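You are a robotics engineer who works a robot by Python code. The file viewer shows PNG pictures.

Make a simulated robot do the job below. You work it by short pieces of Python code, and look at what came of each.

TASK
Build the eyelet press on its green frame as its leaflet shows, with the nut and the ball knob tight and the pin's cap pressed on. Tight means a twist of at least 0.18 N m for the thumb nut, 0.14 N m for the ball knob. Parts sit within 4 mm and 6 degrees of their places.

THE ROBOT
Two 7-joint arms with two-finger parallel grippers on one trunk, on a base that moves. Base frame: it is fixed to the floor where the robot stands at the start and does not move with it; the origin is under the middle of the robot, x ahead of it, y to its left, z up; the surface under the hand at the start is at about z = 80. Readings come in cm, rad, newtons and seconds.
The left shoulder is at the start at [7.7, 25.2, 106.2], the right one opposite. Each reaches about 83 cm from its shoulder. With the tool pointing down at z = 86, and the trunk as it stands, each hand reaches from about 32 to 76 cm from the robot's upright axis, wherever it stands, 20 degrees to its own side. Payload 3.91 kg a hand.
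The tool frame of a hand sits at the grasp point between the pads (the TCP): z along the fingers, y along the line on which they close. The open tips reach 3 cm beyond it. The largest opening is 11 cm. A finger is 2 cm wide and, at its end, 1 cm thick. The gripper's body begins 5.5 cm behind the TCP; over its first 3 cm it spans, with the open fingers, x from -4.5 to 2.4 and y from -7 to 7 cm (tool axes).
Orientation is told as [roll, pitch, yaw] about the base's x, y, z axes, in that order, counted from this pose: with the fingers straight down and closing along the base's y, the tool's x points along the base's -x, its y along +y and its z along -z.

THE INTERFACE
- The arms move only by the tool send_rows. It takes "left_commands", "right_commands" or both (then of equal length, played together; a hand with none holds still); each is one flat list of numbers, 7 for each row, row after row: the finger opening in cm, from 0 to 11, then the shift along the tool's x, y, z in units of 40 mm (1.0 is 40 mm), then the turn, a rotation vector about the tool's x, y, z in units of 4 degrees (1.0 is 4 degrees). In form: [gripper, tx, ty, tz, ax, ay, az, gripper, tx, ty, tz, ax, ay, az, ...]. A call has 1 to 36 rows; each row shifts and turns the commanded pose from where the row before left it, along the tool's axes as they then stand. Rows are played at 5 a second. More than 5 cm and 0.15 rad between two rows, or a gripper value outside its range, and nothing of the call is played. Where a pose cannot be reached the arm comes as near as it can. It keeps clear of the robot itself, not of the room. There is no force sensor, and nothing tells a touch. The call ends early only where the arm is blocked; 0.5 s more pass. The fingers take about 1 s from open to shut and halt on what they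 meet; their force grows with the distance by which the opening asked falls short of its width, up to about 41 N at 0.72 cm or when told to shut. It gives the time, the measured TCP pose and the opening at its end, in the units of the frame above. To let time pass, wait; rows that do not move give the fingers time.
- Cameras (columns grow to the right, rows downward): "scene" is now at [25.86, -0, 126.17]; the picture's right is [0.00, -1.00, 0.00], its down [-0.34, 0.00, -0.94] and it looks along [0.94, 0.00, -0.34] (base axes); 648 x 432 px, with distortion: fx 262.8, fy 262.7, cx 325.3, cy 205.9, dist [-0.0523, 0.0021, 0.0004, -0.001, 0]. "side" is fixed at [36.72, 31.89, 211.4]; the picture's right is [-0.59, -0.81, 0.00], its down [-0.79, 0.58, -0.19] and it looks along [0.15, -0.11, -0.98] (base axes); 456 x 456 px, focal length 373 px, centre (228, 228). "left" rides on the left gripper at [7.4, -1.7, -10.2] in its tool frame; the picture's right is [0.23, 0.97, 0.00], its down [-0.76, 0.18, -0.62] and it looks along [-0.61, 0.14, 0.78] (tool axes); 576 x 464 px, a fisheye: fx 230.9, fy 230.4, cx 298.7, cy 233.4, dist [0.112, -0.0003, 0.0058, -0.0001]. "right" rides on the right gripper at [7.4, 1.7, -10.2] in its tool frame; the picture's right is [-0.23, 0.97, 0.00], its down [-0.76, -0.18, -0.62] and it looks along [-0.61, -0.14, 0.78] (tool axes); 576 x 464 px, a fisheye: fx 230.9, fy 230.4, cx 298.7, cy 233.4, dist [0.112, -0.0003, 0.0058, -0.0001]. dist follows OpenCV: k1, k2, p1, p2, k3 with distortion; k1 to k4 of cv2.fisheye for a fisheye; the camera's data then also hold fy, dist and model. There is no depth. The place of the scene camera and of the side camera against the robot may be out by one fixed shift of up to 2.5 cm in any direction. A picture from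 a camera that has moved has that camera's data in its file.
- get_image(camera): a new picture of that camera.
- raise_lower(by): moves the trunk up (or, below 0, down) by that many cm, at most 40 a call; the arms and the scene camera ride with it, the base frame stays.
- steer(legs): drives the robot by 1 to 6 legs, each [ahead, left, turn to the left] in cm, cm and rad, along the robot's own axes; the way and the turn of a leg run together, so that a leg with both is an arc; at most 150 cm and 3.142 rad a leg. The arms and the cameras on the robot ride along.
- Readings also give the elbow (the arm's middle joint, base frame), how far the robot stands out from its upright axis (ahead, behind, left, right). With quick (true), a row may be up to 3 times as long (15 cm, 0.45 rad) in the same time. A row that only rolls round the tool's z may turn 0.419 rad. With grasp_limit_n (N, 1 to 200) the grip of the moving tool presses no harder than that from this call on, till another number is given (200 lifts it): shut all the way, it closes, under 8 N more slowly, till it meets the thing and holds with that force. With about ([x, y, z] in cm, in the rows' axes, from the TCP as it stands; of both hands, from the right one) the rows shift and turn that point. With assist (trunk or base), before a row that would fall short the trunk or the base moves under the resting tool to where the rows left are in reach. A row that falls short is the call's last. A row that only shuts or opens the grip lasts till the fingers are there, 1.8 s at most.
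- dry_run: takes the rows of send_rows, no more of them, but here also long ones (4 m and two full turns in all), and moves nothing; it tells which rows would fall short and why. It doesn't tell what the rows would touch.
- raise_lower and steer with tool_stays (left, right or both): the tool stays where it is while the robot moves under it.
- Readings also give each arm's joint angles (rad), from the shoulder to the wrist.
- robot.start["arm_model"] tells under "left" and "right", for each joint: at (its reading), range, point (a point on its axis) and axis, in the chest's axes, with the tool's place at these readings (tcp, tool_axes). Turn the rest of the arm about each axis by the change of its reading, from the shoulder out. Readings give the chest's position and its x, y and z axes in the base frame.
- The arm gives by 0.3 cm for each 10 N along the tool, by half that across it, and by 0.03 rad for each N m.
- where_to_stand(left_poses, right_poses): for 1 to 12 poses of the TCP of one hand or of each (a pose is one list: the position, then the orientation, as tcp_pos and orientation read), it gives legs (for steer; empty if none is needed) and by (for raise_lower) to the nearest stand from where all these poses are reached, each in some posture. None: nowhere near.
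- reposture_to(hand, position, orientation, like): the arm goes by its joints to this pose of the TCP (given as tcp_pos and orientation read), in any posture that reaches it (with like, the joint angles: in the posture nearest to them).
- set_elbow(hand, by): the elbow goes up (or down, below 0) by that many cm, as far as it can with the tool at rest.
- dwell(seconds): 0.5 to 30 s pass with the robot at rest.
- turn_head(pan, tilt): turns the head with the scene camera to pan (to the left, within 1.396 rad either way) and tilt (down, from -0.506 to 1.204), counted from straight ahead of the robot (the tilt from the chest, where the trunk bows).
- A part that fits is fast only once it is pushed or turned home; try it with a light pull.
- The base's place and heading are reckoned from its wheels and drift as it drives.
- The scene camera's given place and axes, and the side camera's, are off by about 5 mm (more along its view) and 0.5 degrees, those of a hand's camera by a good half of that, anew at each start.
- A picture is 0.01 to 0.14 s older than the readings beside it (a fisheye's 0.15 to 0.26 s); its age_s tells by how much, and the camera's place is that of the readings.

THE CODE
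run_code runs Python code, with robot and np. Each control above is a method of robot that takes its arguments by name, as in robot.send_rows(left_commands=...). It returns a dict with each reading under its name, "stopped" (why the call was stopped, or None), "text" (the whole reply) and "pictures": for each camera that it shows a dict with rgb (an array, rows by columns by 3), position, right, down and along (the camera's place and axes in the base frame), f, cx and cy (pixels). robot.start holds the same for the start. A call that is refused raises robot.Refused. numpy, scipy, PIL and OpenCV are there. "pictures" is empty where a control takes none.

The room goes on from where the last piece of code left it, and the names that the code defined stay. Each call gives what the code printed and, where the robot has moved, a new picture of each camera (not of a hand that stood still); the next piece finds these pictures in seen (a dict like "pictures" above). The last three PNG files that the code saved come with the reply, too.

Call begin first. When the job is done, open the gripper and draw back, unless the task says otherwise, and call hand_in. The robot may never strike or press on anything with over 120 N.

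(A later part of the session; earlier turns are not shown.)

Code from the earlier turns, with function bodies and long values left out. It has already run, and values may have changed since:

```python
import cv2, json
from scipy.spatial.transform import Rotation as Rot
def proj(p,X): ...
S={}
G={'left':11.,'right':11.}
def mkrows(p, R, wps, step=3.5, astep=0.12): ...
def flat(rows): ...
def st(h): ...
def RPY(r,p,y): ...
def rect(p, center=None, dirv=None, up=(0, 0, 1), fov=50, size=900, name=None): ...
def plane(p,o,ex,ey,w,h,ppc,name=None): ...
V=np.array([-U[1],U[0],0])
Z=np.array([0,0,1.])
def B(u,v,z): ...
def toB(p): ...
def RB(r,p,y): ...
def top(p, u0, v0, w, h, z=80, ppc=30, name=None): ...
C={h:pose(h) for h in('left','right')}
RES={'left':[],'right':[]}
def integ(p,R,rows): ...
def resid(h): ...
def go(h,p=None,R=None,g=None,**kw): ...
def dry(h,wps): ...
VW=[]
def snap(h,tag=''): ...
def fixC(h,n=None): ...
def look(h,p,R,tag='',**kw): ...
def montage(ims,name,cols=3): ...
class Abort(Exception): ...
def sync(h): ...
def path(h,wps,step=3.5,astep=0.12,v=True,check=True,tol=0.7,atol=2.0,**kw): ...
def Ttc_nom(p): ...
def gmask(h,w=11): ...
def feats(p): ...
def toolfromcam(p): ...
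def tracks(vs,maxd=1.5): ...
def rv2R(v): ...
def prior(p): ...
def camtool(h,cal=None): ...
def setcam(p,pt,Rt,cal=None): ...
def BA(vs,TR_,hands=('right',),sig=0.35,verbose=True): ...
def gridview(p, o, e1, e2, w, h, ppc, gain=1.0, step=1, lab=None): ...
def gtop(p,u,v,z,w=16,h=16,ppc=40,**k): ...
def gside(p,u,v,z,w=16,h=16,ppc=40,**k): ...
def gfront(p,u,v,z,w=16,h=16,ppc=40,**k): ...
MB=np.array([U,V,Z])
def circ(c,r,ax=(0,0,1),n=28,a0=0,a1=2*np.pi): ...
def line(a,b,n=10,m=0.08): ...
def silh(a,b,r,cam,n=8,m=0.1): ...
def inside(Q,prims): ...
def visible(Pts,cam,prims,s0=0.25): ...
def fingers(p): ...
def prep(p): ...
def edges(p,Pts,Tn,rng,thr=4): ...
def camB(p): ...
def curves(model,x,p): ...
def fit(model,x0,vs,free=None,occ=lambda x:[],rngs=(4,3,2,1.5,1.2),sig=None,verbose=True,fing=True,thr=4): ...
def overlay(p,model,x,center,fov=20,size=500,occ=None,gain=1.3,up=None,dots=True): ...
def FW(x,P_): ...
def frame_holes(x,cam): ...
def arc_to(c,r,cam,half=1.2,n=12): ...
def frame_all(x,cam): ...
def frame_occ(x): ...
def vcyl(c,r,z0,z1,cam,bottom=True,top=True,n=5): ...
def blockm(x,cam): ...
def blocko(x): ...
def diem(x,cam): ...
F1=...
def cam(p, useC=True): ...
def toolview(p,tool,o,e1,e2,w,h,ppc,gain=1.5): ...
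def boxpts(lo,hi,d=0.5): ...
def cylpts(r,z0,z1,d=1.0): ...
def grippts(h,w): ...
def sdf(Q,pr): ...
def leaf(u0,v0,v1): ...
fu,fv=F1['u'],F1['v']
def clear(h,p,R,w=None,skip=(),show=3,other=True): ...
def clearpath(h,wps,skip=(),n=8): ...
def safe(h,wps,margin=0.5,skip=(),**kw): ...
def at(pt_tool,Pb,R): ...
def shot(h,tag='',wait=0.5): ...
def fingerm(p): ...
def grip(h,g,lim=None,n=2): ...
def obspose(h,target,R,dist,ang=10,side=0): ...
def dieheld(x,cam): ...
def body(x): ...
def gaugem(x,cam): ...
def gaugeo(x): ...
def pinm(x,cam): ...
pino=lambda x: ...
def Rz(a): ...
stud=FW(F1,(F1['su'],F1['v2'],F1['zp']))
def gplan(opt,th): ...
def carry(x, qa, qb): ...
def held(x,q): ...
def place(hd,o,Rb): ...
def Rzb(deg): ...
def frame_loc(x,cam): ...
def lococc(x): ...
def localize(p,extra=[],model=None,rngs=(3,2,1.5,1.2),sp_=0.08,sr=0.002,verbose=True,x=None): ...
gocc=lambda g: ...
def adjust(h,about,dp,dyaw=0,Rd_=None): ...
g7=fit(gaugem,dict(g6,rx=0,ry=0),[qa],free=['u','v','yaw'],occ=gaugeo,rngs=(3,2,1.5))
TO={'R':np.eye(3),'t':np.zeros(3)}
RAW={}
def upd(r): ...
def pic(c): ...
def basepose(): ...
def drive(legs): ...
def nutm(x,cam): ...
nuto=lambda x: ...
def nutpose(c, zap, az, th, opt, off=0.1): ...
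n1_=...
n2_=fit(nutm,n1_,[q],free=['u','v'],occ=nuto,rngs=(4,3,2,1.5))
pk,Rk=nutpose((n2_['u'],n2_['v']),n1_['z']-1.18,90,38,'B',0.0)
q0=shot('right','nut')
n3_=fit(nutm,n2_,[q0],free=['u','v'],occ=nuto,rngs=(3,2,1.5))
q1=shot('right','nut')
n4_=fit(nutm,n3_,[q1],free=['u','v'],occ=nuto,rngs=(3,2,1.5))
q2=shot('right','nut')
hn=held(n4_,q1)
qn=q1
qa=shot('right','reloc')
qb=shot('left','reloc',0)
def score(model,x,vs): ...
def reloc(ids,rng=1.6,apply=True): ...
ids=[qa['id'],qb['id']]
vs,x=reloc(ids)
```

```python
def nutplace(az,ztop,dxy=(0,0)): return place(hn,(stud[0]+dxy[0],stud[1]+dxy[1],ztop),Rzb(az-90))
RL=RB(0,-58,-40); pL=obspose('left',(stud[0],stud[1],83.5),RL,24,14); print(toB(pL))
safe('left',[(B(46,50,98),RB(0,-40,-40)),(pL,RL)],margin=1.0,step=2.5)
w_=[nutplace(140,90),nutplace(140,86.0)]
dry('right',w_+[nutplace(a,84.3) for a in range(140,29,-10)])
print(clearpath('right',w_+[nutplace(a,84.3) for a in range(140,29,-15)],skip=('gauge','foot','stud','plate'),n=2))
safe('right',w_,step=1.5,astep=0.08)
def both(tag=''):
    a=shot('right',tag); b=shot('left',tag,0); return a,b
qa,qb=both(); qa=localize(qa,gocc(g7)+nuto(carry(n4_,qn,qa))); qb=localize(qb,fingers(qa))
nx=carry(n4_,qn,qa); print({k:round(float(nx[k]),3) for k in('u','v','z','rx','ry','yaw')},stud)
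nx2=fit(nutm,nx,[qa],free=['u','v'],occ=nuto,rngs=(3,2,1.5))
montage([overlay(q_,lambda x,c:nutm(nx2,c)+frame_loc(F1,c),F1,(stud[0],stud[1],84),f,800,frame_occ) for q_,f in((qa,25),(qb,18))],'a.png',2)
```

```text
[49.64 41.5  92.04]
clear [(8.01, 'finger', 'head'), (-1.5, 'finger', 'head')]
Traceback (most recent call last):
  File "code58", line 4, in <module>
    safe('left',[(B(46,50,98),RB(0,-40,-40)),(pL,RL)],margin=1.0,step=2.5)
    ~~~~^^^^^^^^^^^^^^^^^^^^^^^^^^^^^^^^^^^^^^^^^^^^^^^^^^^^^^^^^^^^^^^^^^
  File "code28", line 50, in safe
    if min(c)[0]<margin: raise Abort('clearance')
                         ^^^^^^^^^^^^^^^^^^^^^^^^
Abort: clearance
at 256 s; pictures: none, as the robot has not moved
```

```python
def nutplace(az,ztop,dxy=(0,0)): return place(hn,(stud[0]+dxy[0],stud[1]+dxy[1],ztop),Rzb(az-90))
for az in(-20,-30,-40):
  for th in(50,60,70):
    for d in(24,27):
        RL=RB(0,-th,az); pL=obspose('left',(stud[0],stud[1],83.5),RL,d,14); print(az,th,d,toB(pL),clear('left',pL,RL,show=1,other=False), 'every row is in reach' in robot.dry_run(left_commands=flat(mkrows(*C['left'],[(pL,RL,0.5)],10,.3)))['text'])
```

```text
-20 50 24 [48.43 38.07 93.48] [(0.67, 'finger', 'head')] True
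-20 50 27 [45.9  38.99 94.8 ] [(2.42, 'finger', 'head')] False
-20 60 24 [46.94 38.61 91.66] [(1.38, 'finger', 'head')] False
-20 60 27 [44.23 39.6  92.48] [(3.72, 'finger', 'head')] False
-20 70 24 [45.77 39.04 89.58] [(2.26, 'finger', 'head')] False
-20 70 27 [42.97 40.06 89.9 ] [(3.98, 'cam', 'table')] False
-30 50 24 [49.42 39.46 93.48] [(-0.55, 'finger', 'head')] True
-30 50 27 [47.09 40.81 94.8 ] [(1.2, 'finger', 'head')] False
-30 60 24 [48.05 40.26 91.66] [(-0.02, 'finger', 'head')] False
-30 60 27 [45.55 41.7  92.48] [(2.5, 'finger', 'head')] False
-30 70 24 [46.97 40.88 89.58] [(0.93, 'finger', 'head')] False
-30 70 27 [44.38 42.37 89.9 ] [(3.62, 'cam', 'table')] False
-40 50 24 [50.64 40.67 93.48] [(-1.69, 'finger', 'head')] True
-40 50 27 [48.57 42.4  94.8 ] [(0.45, 'finger', 'head')] True
-40 60 24 [49.42 41.69 91.66] [(-1.24, 'finger', 'head')] True
-40 60 27 [47.21 43.54 92.48] [(1.64, 'finger', 'head')] False
-40 70 24 [48.47 42.49 89.58] [(-0.06, 'finger', 'head')] False
-40 70 27 [46.18 44.4  89.9 ] [(2.93, 'finger', 'head')] False
at 256 s; pictures: scene, side
```

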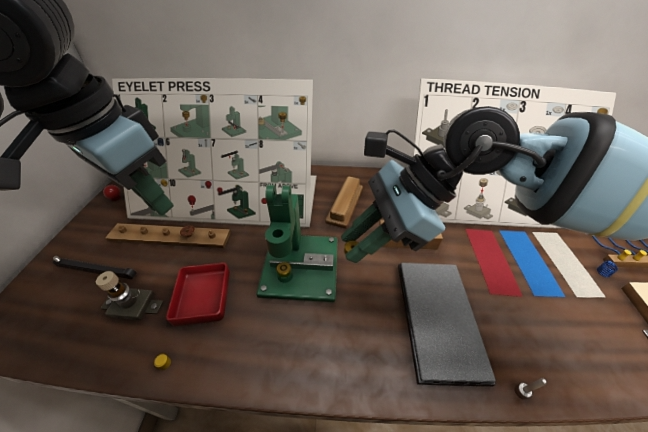

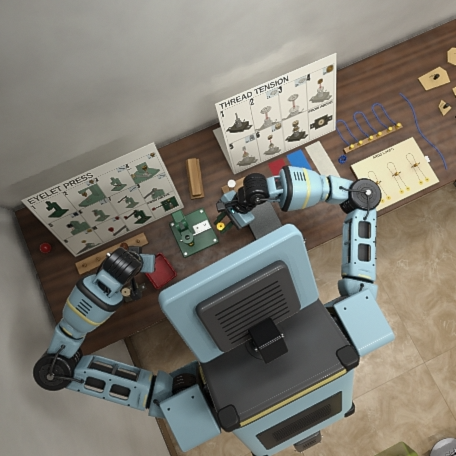

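```python
def reach(h,wps): return 'every row is in reach' in robot.dry_run(**{h+'_commands':flat(mkrows(*C[h],[(p,R,G[h]) for p,R in wps],10,.3))})['text']
for az,th,d in((-44,58,28.5),(-47,55,29),(-50,55,30)):
    RL=RB(0,-th,az); pL=obspose('left',(stud[0],stud[1],83.5),RL,d,14); c=clear('left',pL,RL,show=1,other=False); ok=reach('left',[(pL,RL)]); print(toB(pL),c,ok)
    if ok and c[0][0]>1.2: break
safe('left',[(pL+3*V+3*Z,RL),(pL,RL)],margin=1.0,step=2)
w_=[nutplace(140,90),nutplace(140,86.0)]
dry('right',w_+[nutplace(a,84.3) for a in range(140,29,-10)])
print(clearpath('right',w_+[nutplace(a,84.3) for a in range(140,29,-15)],skip=('gauge','foot','stud','plate'),n=2))
safe('right',w_,step=1.5,astep=0.08)
def both(tag=''):
    a=shot('right',tag); b=shot('left',tag,0); return a,b
qa,qb=both(); qa=localize(qa,gocc(g7)+nuto(carry(n4_,qn,qa))); qb=localize(qb,fingers(qa))
nx=carry(n4_,qn,qa); print({k:round(float(nx[k]),3) for k in('u','v','z','rx','ry','yaw')},stud)
nx2=fit(nutm,nx,[qa],free=['u','v'],occ=nuto,rngs=(3,2,1.5))
montage([overlay(q_,lambda x,c:nutm(nx2,c)+frame_loc(F1,c),F1,(stud[0],stud[1],84),f,800,frame_occ) for q_,f in((qa,25),(qb,18))],'a.png',2)
```

```text
[47.17 44.96 93.43] [(2.57, 'finger', 'head')] False
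[47.85 45.4  94.4 ] [(2.48, 'finger', 'head')] True
clear [(5.81, 'finger', 'head'), (2.48, 'finger', 'head')]
left B [47.92 45.07 94.48] res [ 0.07 -0.32  0.08 -0.08  0.24 -0.32] w 0.59 q [ 1.95  1.1  -1.42  2.51  0.87 -0.86  0.81] t 258.3
every row is in reach
[(3.77, 'finger', 'arm'), (2.88, 'body', 'col'), (2.45, 'cam', 'forktop'), (2.79, 'cam', 'forktop'), (3.18, 'finger', 'table'), (3.18, 'finger', 'table'), (3.18, 'finger', 'table'), (3.18, 'finger', 'table'), (3.18, 'finger', 'table'), (2.51, 'body', 'head')]
clear [(3.77, 'finger', 'arm'), (1.68, 'finger', 'stud')]
right B [57.79 32.3  87.87] res [ 0.01 -0.08  0.01  0.19 -0.08  0.03] w 2.47 q [ 1.99  0.21 -1.44  1.09 -1.08  1.6  -1.57] t 261.3
loc 79 [-0.04  0.05 -0.02] [-0.26 -0.27 -0.23] n 156 med 0.29
loc 80 [-0.02 -0.16 -0.05] [ 0.02 -0.04 -0.01] n 193 med 0.45
{'u': 56.869, 'v': 33.165, 'z': 85.945, 'rx': -0.006, 'ry': -0.001, 'yaw': 0.87} [56.9  33.13 81.37]
u=56.854(0.009) v=33.161(0.010) | n 48 med 0.21
at 262 s; pictures: scene, right, left, side, a.png
```

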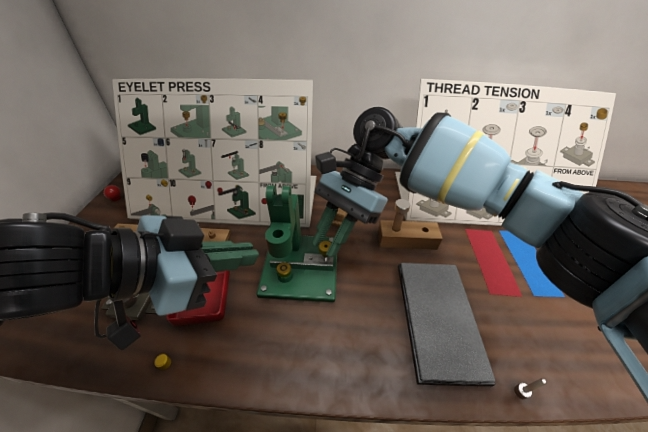

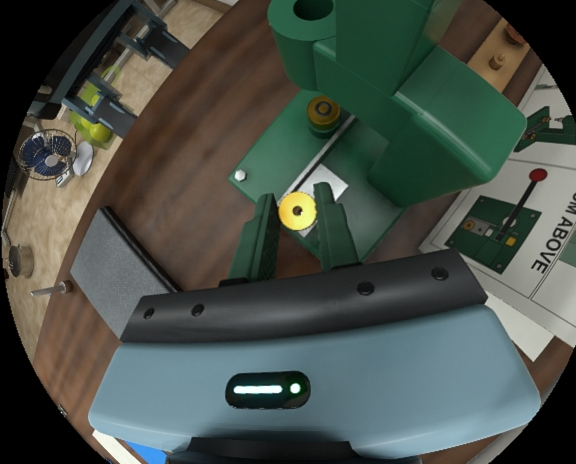

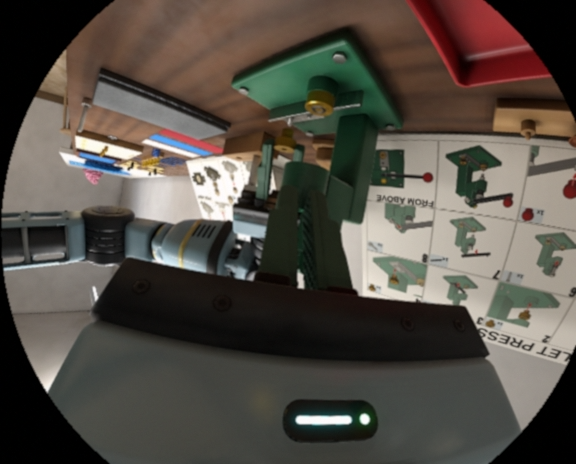

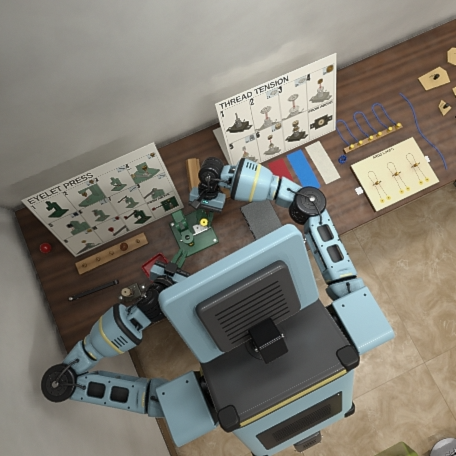

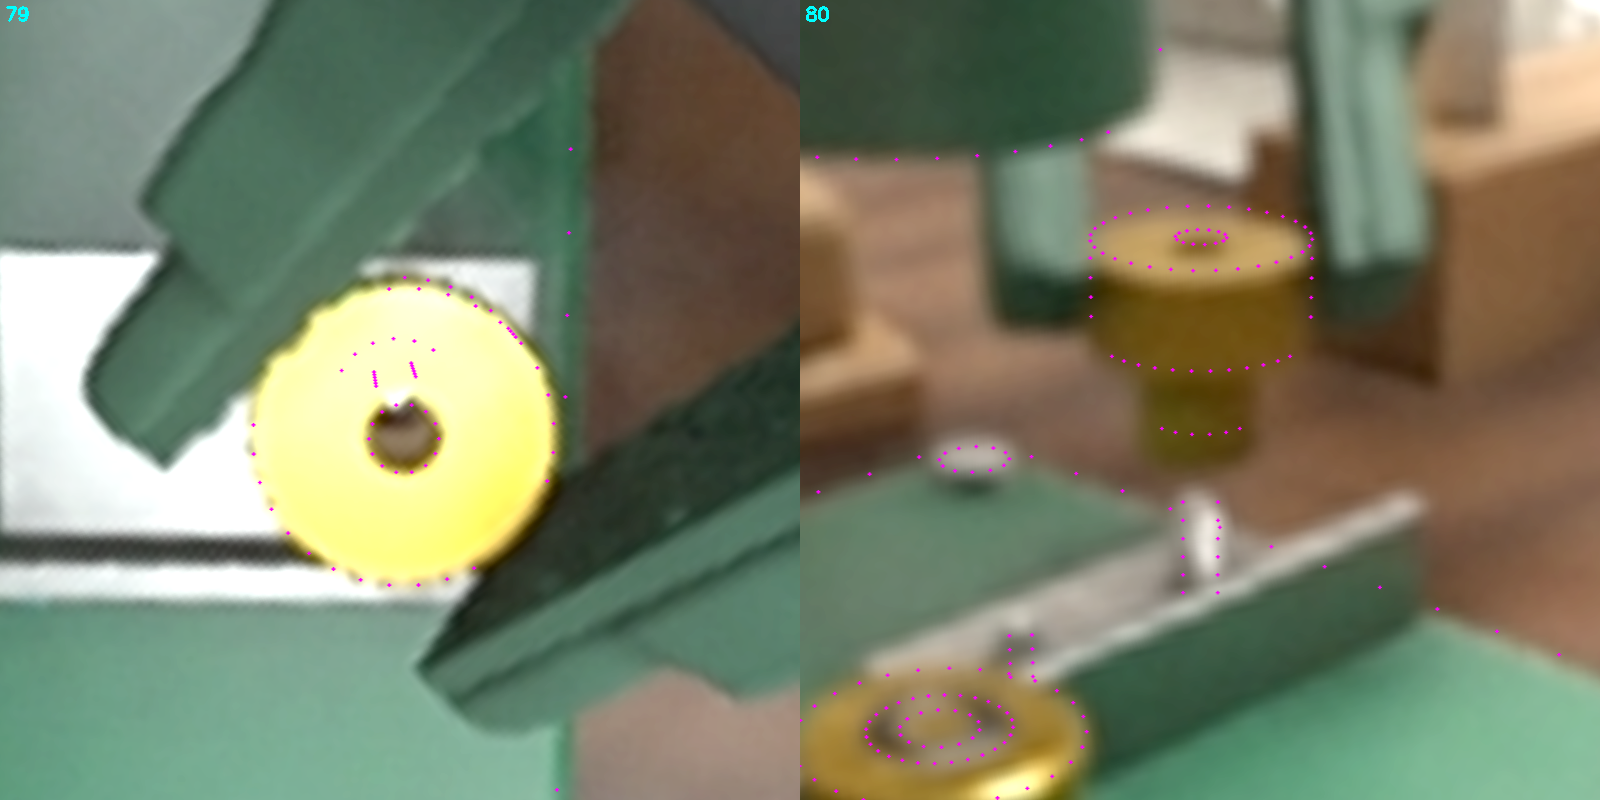

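```python
dxy=(0.04,-0.02); ims=[]
def nutstate(az,zt,show=True):
    qa,qb=both(); qa=localize(qa,gocc(g7)+nuto(carry(n4_,qn,qa)),sp_=0.2,verbose=False); nx=carry(n4_,qn,qa)
    e=toB(np.degrees(Rot.from_matrix(qa['tool'][1]@C['right'][1].T).as_rotvec()))
    print('az',az,'cmd z',round(zt,2),'nut(tool)',np.round([nx['u'],nx['v'],nx['z']],2),'rot err',e,'w',S['right_grip_width'])
    ims.append(overlay(qb,None,None,(stud[0],stud[1],83.7),12,450,gain=1.6)); return nx,qa,qb
for zt in(85.5,85.2,84.9,84.6,84.3):
    go('right',*nutplace(140,zt,dxy),step=0.15)
    nx,qa,qb=nutstate(140,zt)
    if nx['z']-zt>0.12: break
montage(ims,'a.png',3)
```

```text
right B [57.78 32.34 87.32] res [-0.04 -0.01 -0.04  0.12 -0.02  0.1 ] w 2.47 q [ 1.98  0.21 -1.44  1.08 -1.09  1.59 -1.57] t 262.9
az 140 cmd z 85.5 nut(tool) [56.96 33.01 85.48] rot err [ 0.03 -0.16  0.01] w 2.47
right B [57.71 32.13 87.11] res [-0.11 -0.23  0.05  0.33  0.03 -0.  ] w 2.47 q [ 1.98  0.21 -1.44  1.08 -1.09  1.59 -1.58] t 264.0
az 140 cmd z 85.2 nut(tool) [56.88 33.06 85.19] rot err [-0.18 -0.21 -0.1 ] w 2.47
right B [57.89 32.33 86.83] res [ 0.07 -0.03  0.07  0.23  0.04  0.12] w 2.47 q [ 1.97  0.21 -1.44  1.08 -1.09  1.59 -1.58] t 265.2
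az 140 cmd z 84.9 nut(tool) [56.89 33.08 84.92] rot err [-0.04 -0.09 -0.14] w 2.47
right B [57.84 32.41 86.6 ] res [ 0.02  0.05  0.14  0.22 -0.11 -0.06] w 2.47 q [ 1.97  0.21 -1.44  1.08 -1.09  1.59 -1.58] t 266.3
az 140 cmd z 84.6 nut(tool) [56.91 33.15 84.66] rot err [-0.05 -0.05 -0.1 ] w 2.47
right B [57.86 32.41 86.59] res [0.04 0.06 0.43 0.23 0.26 0.23] w 2.47 q [ 1.97  0.2  -1.44  1.07 -1.09  1.59 -1.59] t 267.5
az 140 cmd z 84.3 nut(tool) [56.91 33.16 84.65] rot err [0.01 0.03 0.01] w 2.47
at 268 s; pictures: scene, right, side, a.png
```

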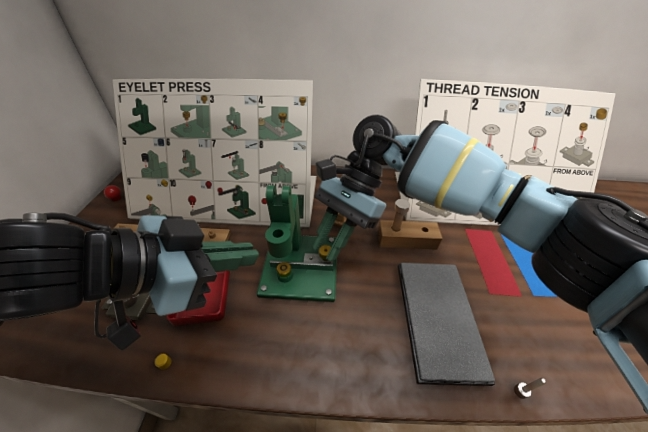

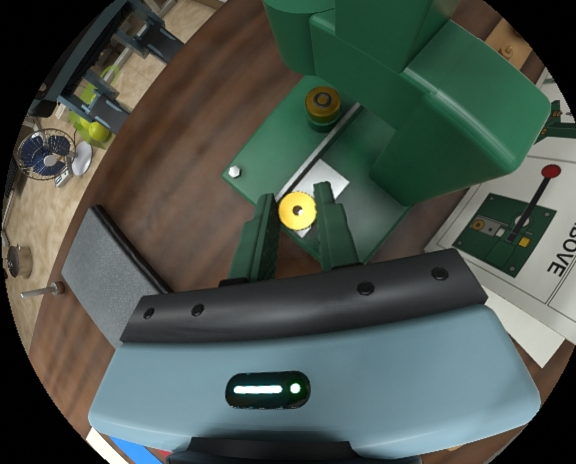

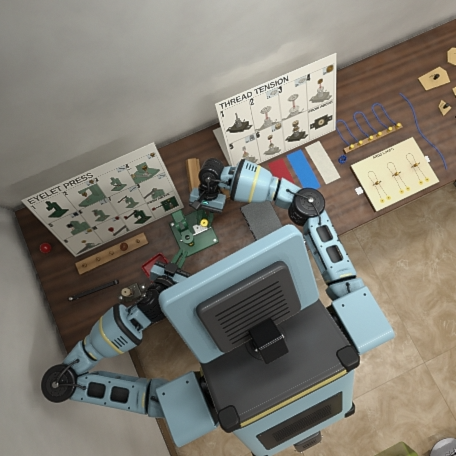

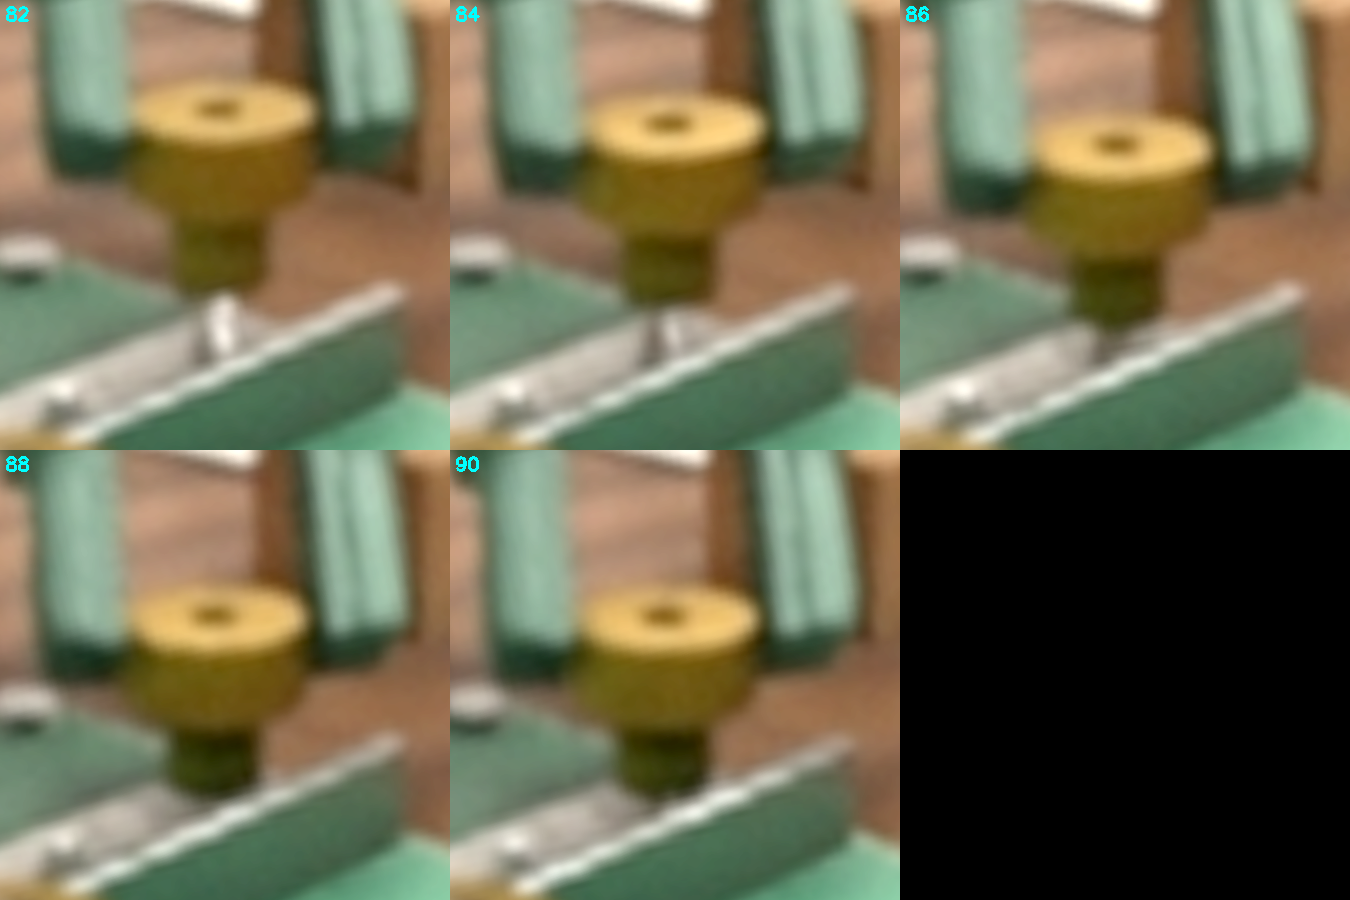

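```python
ims=[]
def stroke(a0,a1,z0,z1,da=4,**kw):
    n=int(np.ceil(abs(a1-a0)/da))
    return path('right',[nutplace(a0+(a1-a0)*k/n,z0+(z1-z0)*k/n,dxy) for k in range(1,n+1)],**kw)
go('right',*nutplace(140,84.5,dxy),step=0.15)
stroke(140,90,84.5,84.47); nutstate(90,84.47)
stroke(90,35,84.47,84.43); nx,qa,qb=nutstate(35,84.43)
ims.append(overlay(qa,nutm,nx,(stud[0],stud[1],84),20,450))
montage(ims,'a.png',3)
```

```text
right B [57.85 32.41 86.59] res [0.03 0.05 0.23 0.3  0.2  0.16] w 2.47 q [ 1.97  0.21 -1.44  1.07 -1.09  1.59 -1.59] t 268.7
right B [56.91 32.02 86.57] res [-0.02  0.07  0.24  0.29  0.03  0.13] w 2.47 q [ 2.    0.53 -1.55  1.67 -1.36  0.95 -0.54] t 271.7
az 90 cmd z 84.47 nut(tool) [56.89 33.12 84.67] rot err [ 0.02 -0.06 -0.09] w 2.47
right B [55.93 32.32 86.54] res [-0.06 -0.13  0.25  0.34 -0.19  0.  ] w 2.47 q [ 2.04  0.47 -1.65  2.   -2.26  1.12  1.08] t 275.2
az 35 cmd z 84.43 nut(tool) [56.85 33.1  84.63] rot err [ 0.12 -0.03 -0.11] w 2.47
at 276 s; pictures: scene, right, side, a.png
```

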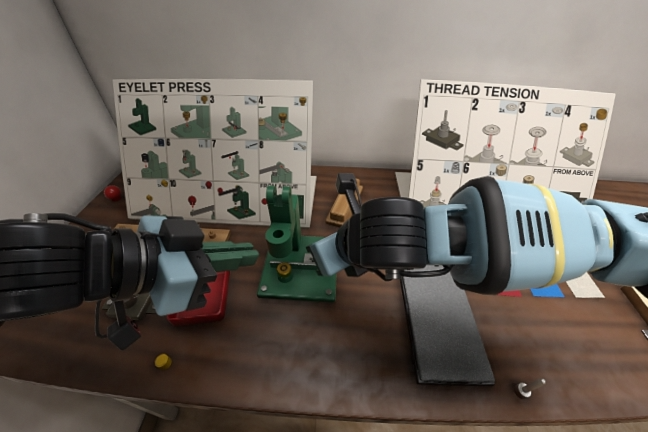

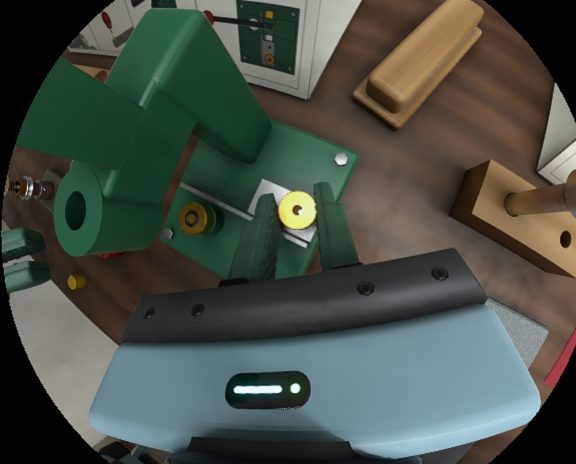

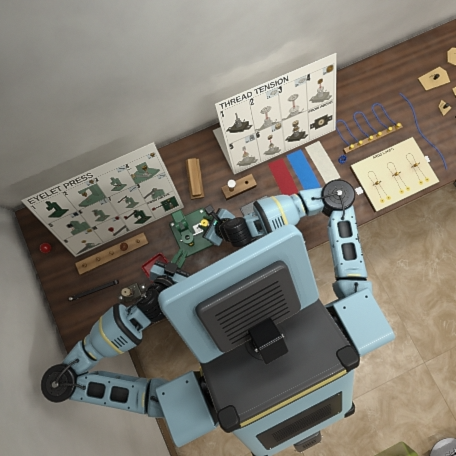

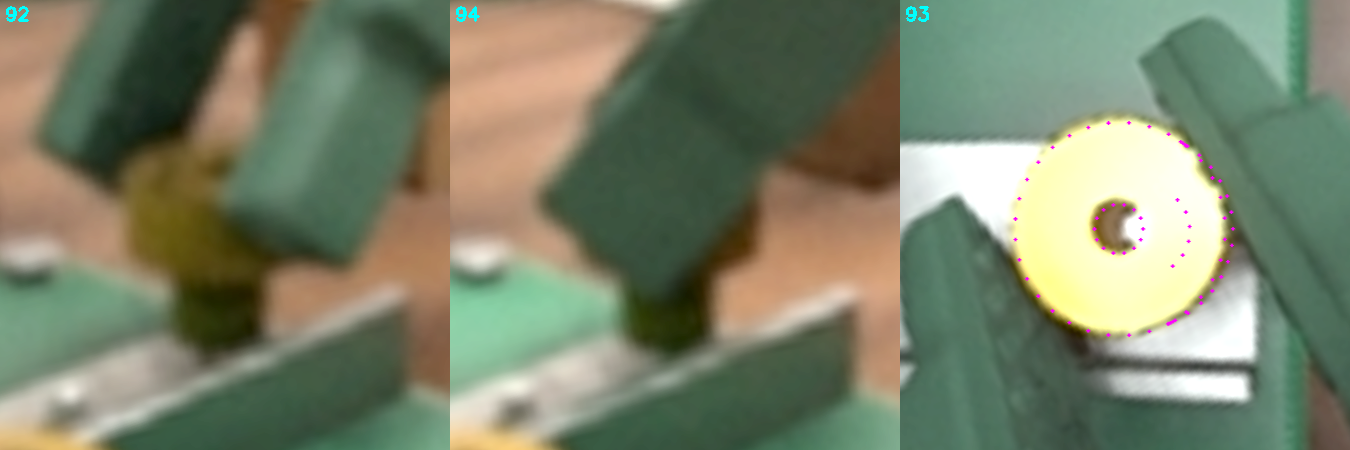

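```python
ims=[]; NZ=[]
n4_.update(H=2.42,rc=0.62,h=1.15)
def nutz():
    qa,qb=both(); qb=localize(qb,fingers(qa),verbose=False)
    x=fit(nutm,dict(n4_,u=stud[0],v=stud[1],z=NZ[-1] if NZ else 84.55),[qb],free=['u','z'],occ=nuto,rngs=(2,1.5,1.2),thr=3); NZ.append(x['z'])
    ims.append(overlay(qb,None,None,(stud[0],stud[1],83.7),12,450,gain=1.6)); return x['z']
zc=84.62
def ratchet(zc,lim=30,dz=0.12,a1=35):
    go('right',*nutplace(35,zc,dxy),v=False); grip('right',3.7); stroke(35,140,zc,zc,da=6,v=False); nutz()
    grip('right',0,lim); stroke(140,a1,zc-0.03,zc-dz); return nutstate(a1,zc-dz)[0]
for k in range(2):
    nx=ratchet(zc); zc=nx['z']
montage(ims,'a.png',4); print(NZ)
```

```text
right grip 3.66 res [ 0.14 -0.1   0.1   0.    0.14  0.16]
u=56.915(0.023) z=84.504(0.015) | n 74 med 0.26
right grip 2.45 res [ 0.08 -0.03  0.16  0.05 -0.03 -0.21]
right B [55.89 32.28 86.53] res [-0.1  -0.17  0.17  0.34 -0.11  0.21] w 2.46 q [ 2.12  0.47 -1.72  2.01 -2.24  1.08  1.12] t 288.2
az 35 cmd z 84.5 nut(tool) [56.7  32.99 84.7 ] rot err [ 0.18  0.09 -0.07] w 2.46
right grip 3.63 res [-0.03 -0.28  0.12  0.    0.14 -0.01]
u=56.863(0.022) z=84.481(0.014) | n 74 med 0.27
right grip 2.35 res [ 0.01 -0.15  0.13  0.54 -0.29 -0.34]
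right B [55.88 32.33 86.76] res [-0.11 -0.12  0.32  0.37 -0.31  0.31] w 2.35 q [ 2.15  0.47 -1.76  2.01 -2.24  1.04  1.15] t 301.8
az 35 cmd z 84.58 nut(tool) [56.7  32.99 84.92] rot err [ 0.23 -0.2   0.23] w 2.35
[84.50362555924866, 84.48053559776697]
at 302 s; pictures: scene, side, a.png
```

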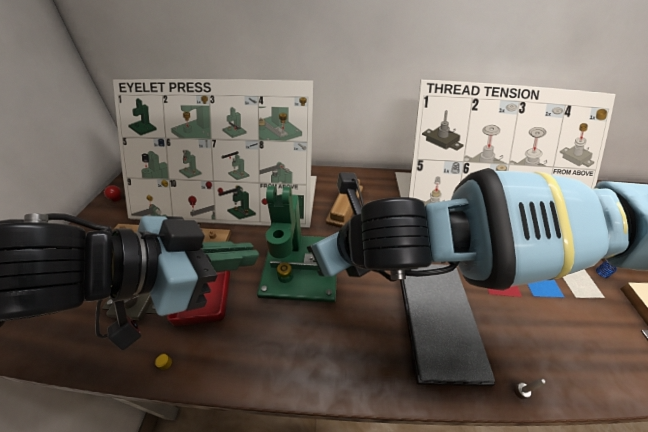

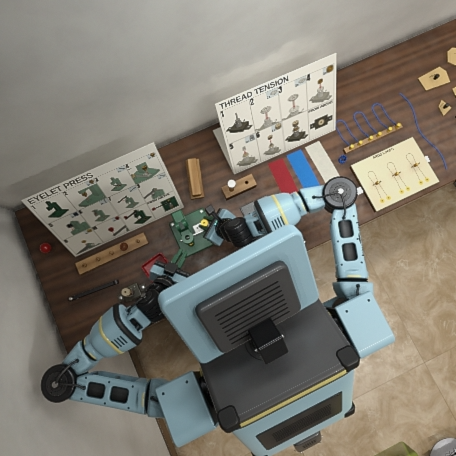

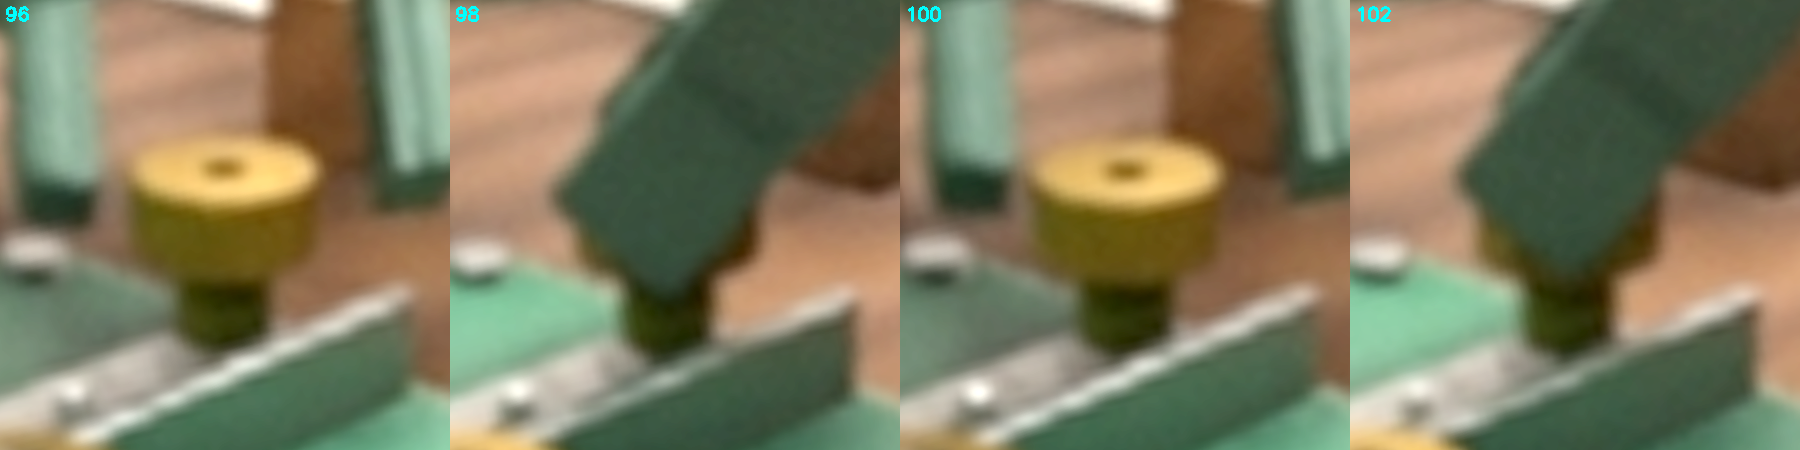

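```python
ims=[]
def ratchet(lim=30,dz=0.08,a1=35):
    zc=NZ[-1]-0.1
    grip('right',3.7); go('right',*nutplace(35,zc+0.1,dxy),v=False); stroke(35,140,zc+0.1,zc,da=6,v=False); z=nutz(); zc=z-0.08
    go('right',*nutplace(140,zc,dxy),v=False)
    grip('right',0,lim); stroke(140,a1,zc,zc-dz); return nutstate(a1,zc-dz)[0]
for k in range(3): nx=ratchet()
montage(ims,'a.png',4); print(NZ)
```

```text
right grip 3.63 res [-0.11 -0.4   0.25 -0.06 -0.4  -0.18]
u=56.860(0.022) z=84.453(0.014) | n 74 med 0.29
right grip 2.36 res [ 0.19 -0.3   0.3   0.21 -0.47 -0.23]
right B [55.61 32.3  86.3 ] res [-0.38 -0.15  0.15  0.23 -0.19  0.74] w 2.36 q [ 2.22  0.46 -1.83  2.02 -2.22  0.99  1.18] t 315.3
az 35 cmd z 84.29 nut(tool) [56.6  32.92 84.49] rot err [ 0.03 -0.07  0.49] w 2.36
right grip 3.69 res [-0.01 -0.56  0.24  0.17 -0.1   0.28]
u=56.900(0.025) z=84.422(0.014) | n 74 med 0.28
right grip 2.39 res [ 0.21 -0.21  0.12  0.46 -0.38 -0.46]
right B [55.59 32.08 86.53] res [-0.4  -0.37  0.41  0.48 -0.15  1.03] w 2.39 q [ 2.29  0.44 -1.9   2.02 -2.21  0.93  1.22] t 329.1
az 35 cmd z 84.26 nut(tool) [56.58 32.9  84.54] rot err [0.12 0.23 0.47] w 2.36
right grip 3.65 res [-0.08 -0.69  0.36  0.37 -0.23  0.18]
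u=56.891(0.029) z=84.390(0.016) | n 74 med 0.29
right grip 2.36 res [ 0.29 -0.24  0.27  0.53 -0.73 -0.38]
right B [55.7  32.18 86.44] res [-0.28 -0.27  0.35  0.43  0.16  0.96] w 2.36 q [ 2.31  0.42 -1.97  2.01 -2.22  0.89  1.26] t 343.0
az 35 cmd z 84.23 nut(tool) [56.51 32.86 84.56] rot err [0.18 0.16 0.68] w 2.36
[84.50362555924866, 84.48053559776697, 84.45252466269919, 84.42159593764599, 84.38992845062705]
at 344 s; pictures: scene, right, side, a.png
```

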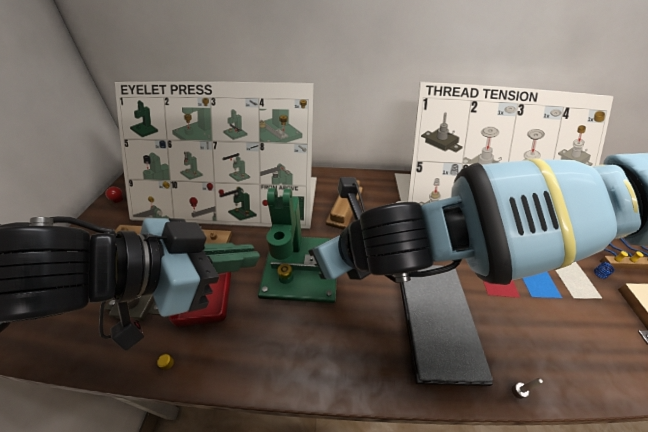

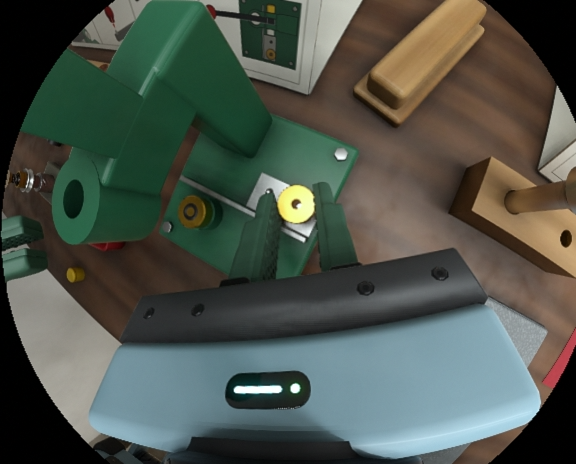

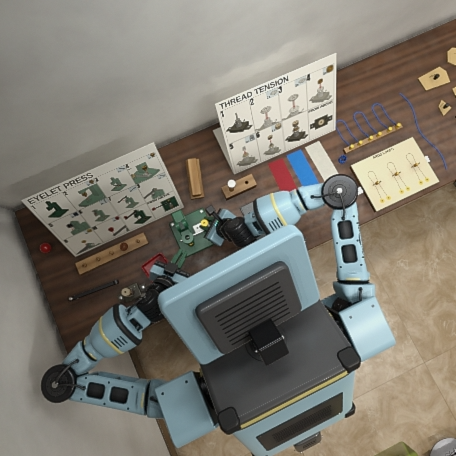

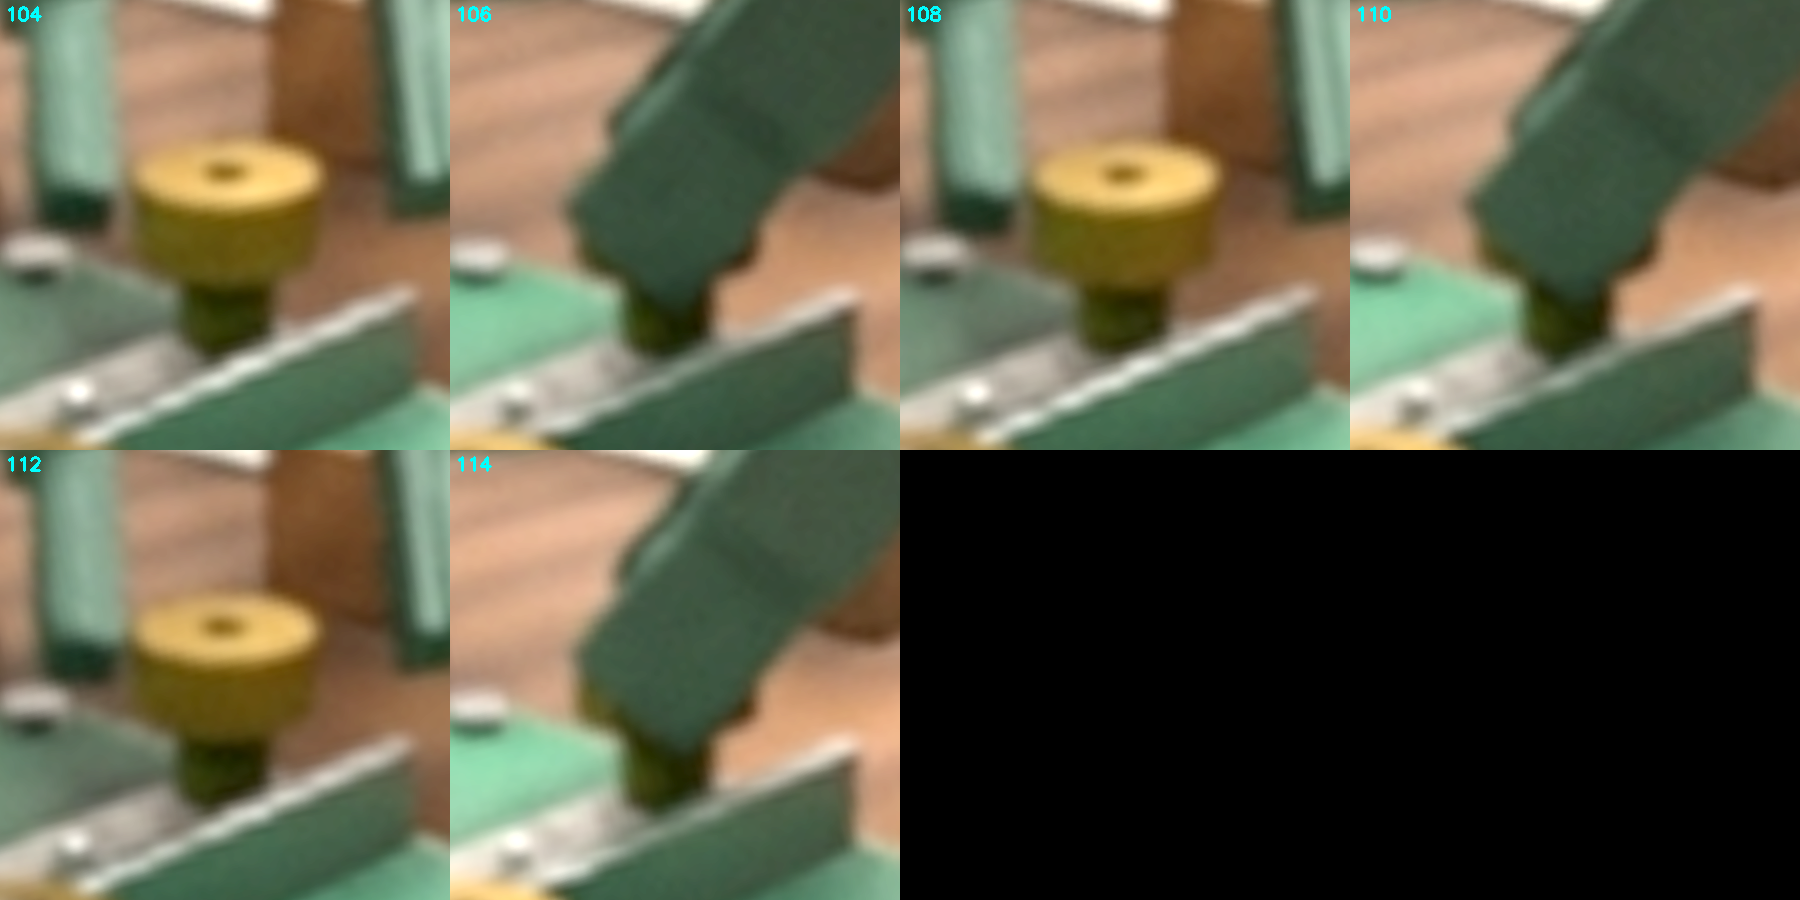

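```python
ims=[]
def vsync(h,extra=[],verbose=True):
    upd(robot.dwell(seconds=0.5)); raw=snap(h,'sync'); q=localize(cam(raw,useC=False),extra,verbose=False); p,R=q['tool']; pm,Rm=prior(raw)
    R=rv2R(Rot.from_matrix(R@Rm.T).as_rotvec()*0.3)@Rm
    if verbose: print('vsync',h,toB(p-C[h][0]),toB(np.degrees(Rot.from_matrix(R@C[h][1].T).as_rotvec())),'loc-meas',toB(p-pm))
    C[h]=(p,R); RES[h]=[]; return q
dxy=(0.0,0.0)
nutocc=lambda: gocc(g7)+[('cyl',(stud[0],stud[1],82),(stud[0],stud[1],NZ[-1]),1.3)]
def ratchet(lim=30,dz=0.05,a1=35):
    zc=NZ[-1]-0.05
    grip('right',3.8); vsync('right',nutocc()); go('right',*nutplace(35,zc,dxy),v=False); stroke(35,140,zc,zc,da=6,v=False); z=nutz(); zc=z-0.03
    vsync('right',nutocc()); go('right',*nutplace(140,zc,dxy),v=False)
    grip('right',0,lim); stroke(140,a1,zc,zc-dz,atol=3); return nutstate(a1,zc-dz)[0]
for k in range(3): nx=ratchet()
montage(ims,'a.png',4); print(NZ)
```

```text
right grip 3.76 res [-0.07 -0.58  0.37 -0.02 -0.3   0.24]
vsync right [-0.09 -0.56  0.41] [-0.08 -0.26  0.17] loc-meas [-0.02  0.04  0.04]
u=56.902(0.022) z=84.365(0.015) | n 74 med 0.29
vsync right [ 0.08 -0.22 -0.06] [ 0.2   0.23 -0.35] loc-meas [-0.01  0.02 -0.02]
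right grip 2.39 res [-0.03 -0.05 -0.06 -0.42 -0.31  0.33]
right B [56.09 32.39 86.15] res [ 0.14 -0.08  0.    0.21 -0.7   0.55] w 2.37 q [ 2.29  0.41 -1.94  2.   -2.24  0.91  1.26] t 358.3
az 35 cmd z 84.28 nut(tool) [56.91 33.15 84.3 ] rot err [ 0.06 -0.55  0.38] w 2.37
right grip 3.77 res [-0.21 -0.11  0.03  0.3  -0.21  0.71]
vsync right [-0.15 -0.08  0.03] [ 0.21 -0.17  0.6 ] loc-meas [ 0.04 -0.   -0.04]
u=56.911(0.022) z=84.344(0.014) | n 74 med 0.24
vsync right [ 0.04 -0.    0.08] [-0.23 -0.17 -0.35] loc-meas [-0.07  0.01 -0.02]
right grip 2.4 res [ 0.11 -0.01 -0.01 -0.16  0.21  0.33]
right B [55.91 32.5  86.12] res [-0.03  0.03 -0.01  0.16 -0.17  0.36] w 2.39 q [ 2.34  0.39 -2.02  1.99 -2.23  0.86  1.32] t 373.0
az 35 cmd z 84.26 nut(tool) [56.87 33.11 84.27] rot err [-0.03 -0.08  0.03] w 2.39
right grip 3.75 res [ 0.04 -0.08 -0.04  0.16 -0.17  0.24]
vsync right [-0.03 -0.12  0.01] [ 0.11 -0.19  0.21] loc-meas [-0.01 -0.02  0.02]
u=56.904(0.023) z=84.307(0.014) | n 73 med 0.23
vsync right [ 0.06 -0.07 -0.07] [-0.18  0.24 -0.23] loc-meas [ 0.01 -0.01 -0.06]
right grip 2.4 res [ 0.03  0.02  0.04 -0.03 -0.19  0.39]
right B [56.   32.44 86.09] res [ 0.05 -0.03  0.    0.2  -0.07  0.43] w 2.37 q [ 2.31  0.39 -2.    1.99 -2.24  0.87  1.31] t 388.0
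az 35 cmd z 84.23 nut(tool) [56.85 33.1  84.27] rot err [-0.01  0.01  0.09] w 2.37
[84.50362555924866, 84.48053559776697, 84.45252466269919, 84.42159593764599, 84.38992845062705, 84.36466019595603, 84.34403109788853, 84.30661838360423]
at 388 s; pictures: scene, right, side, a.png
```

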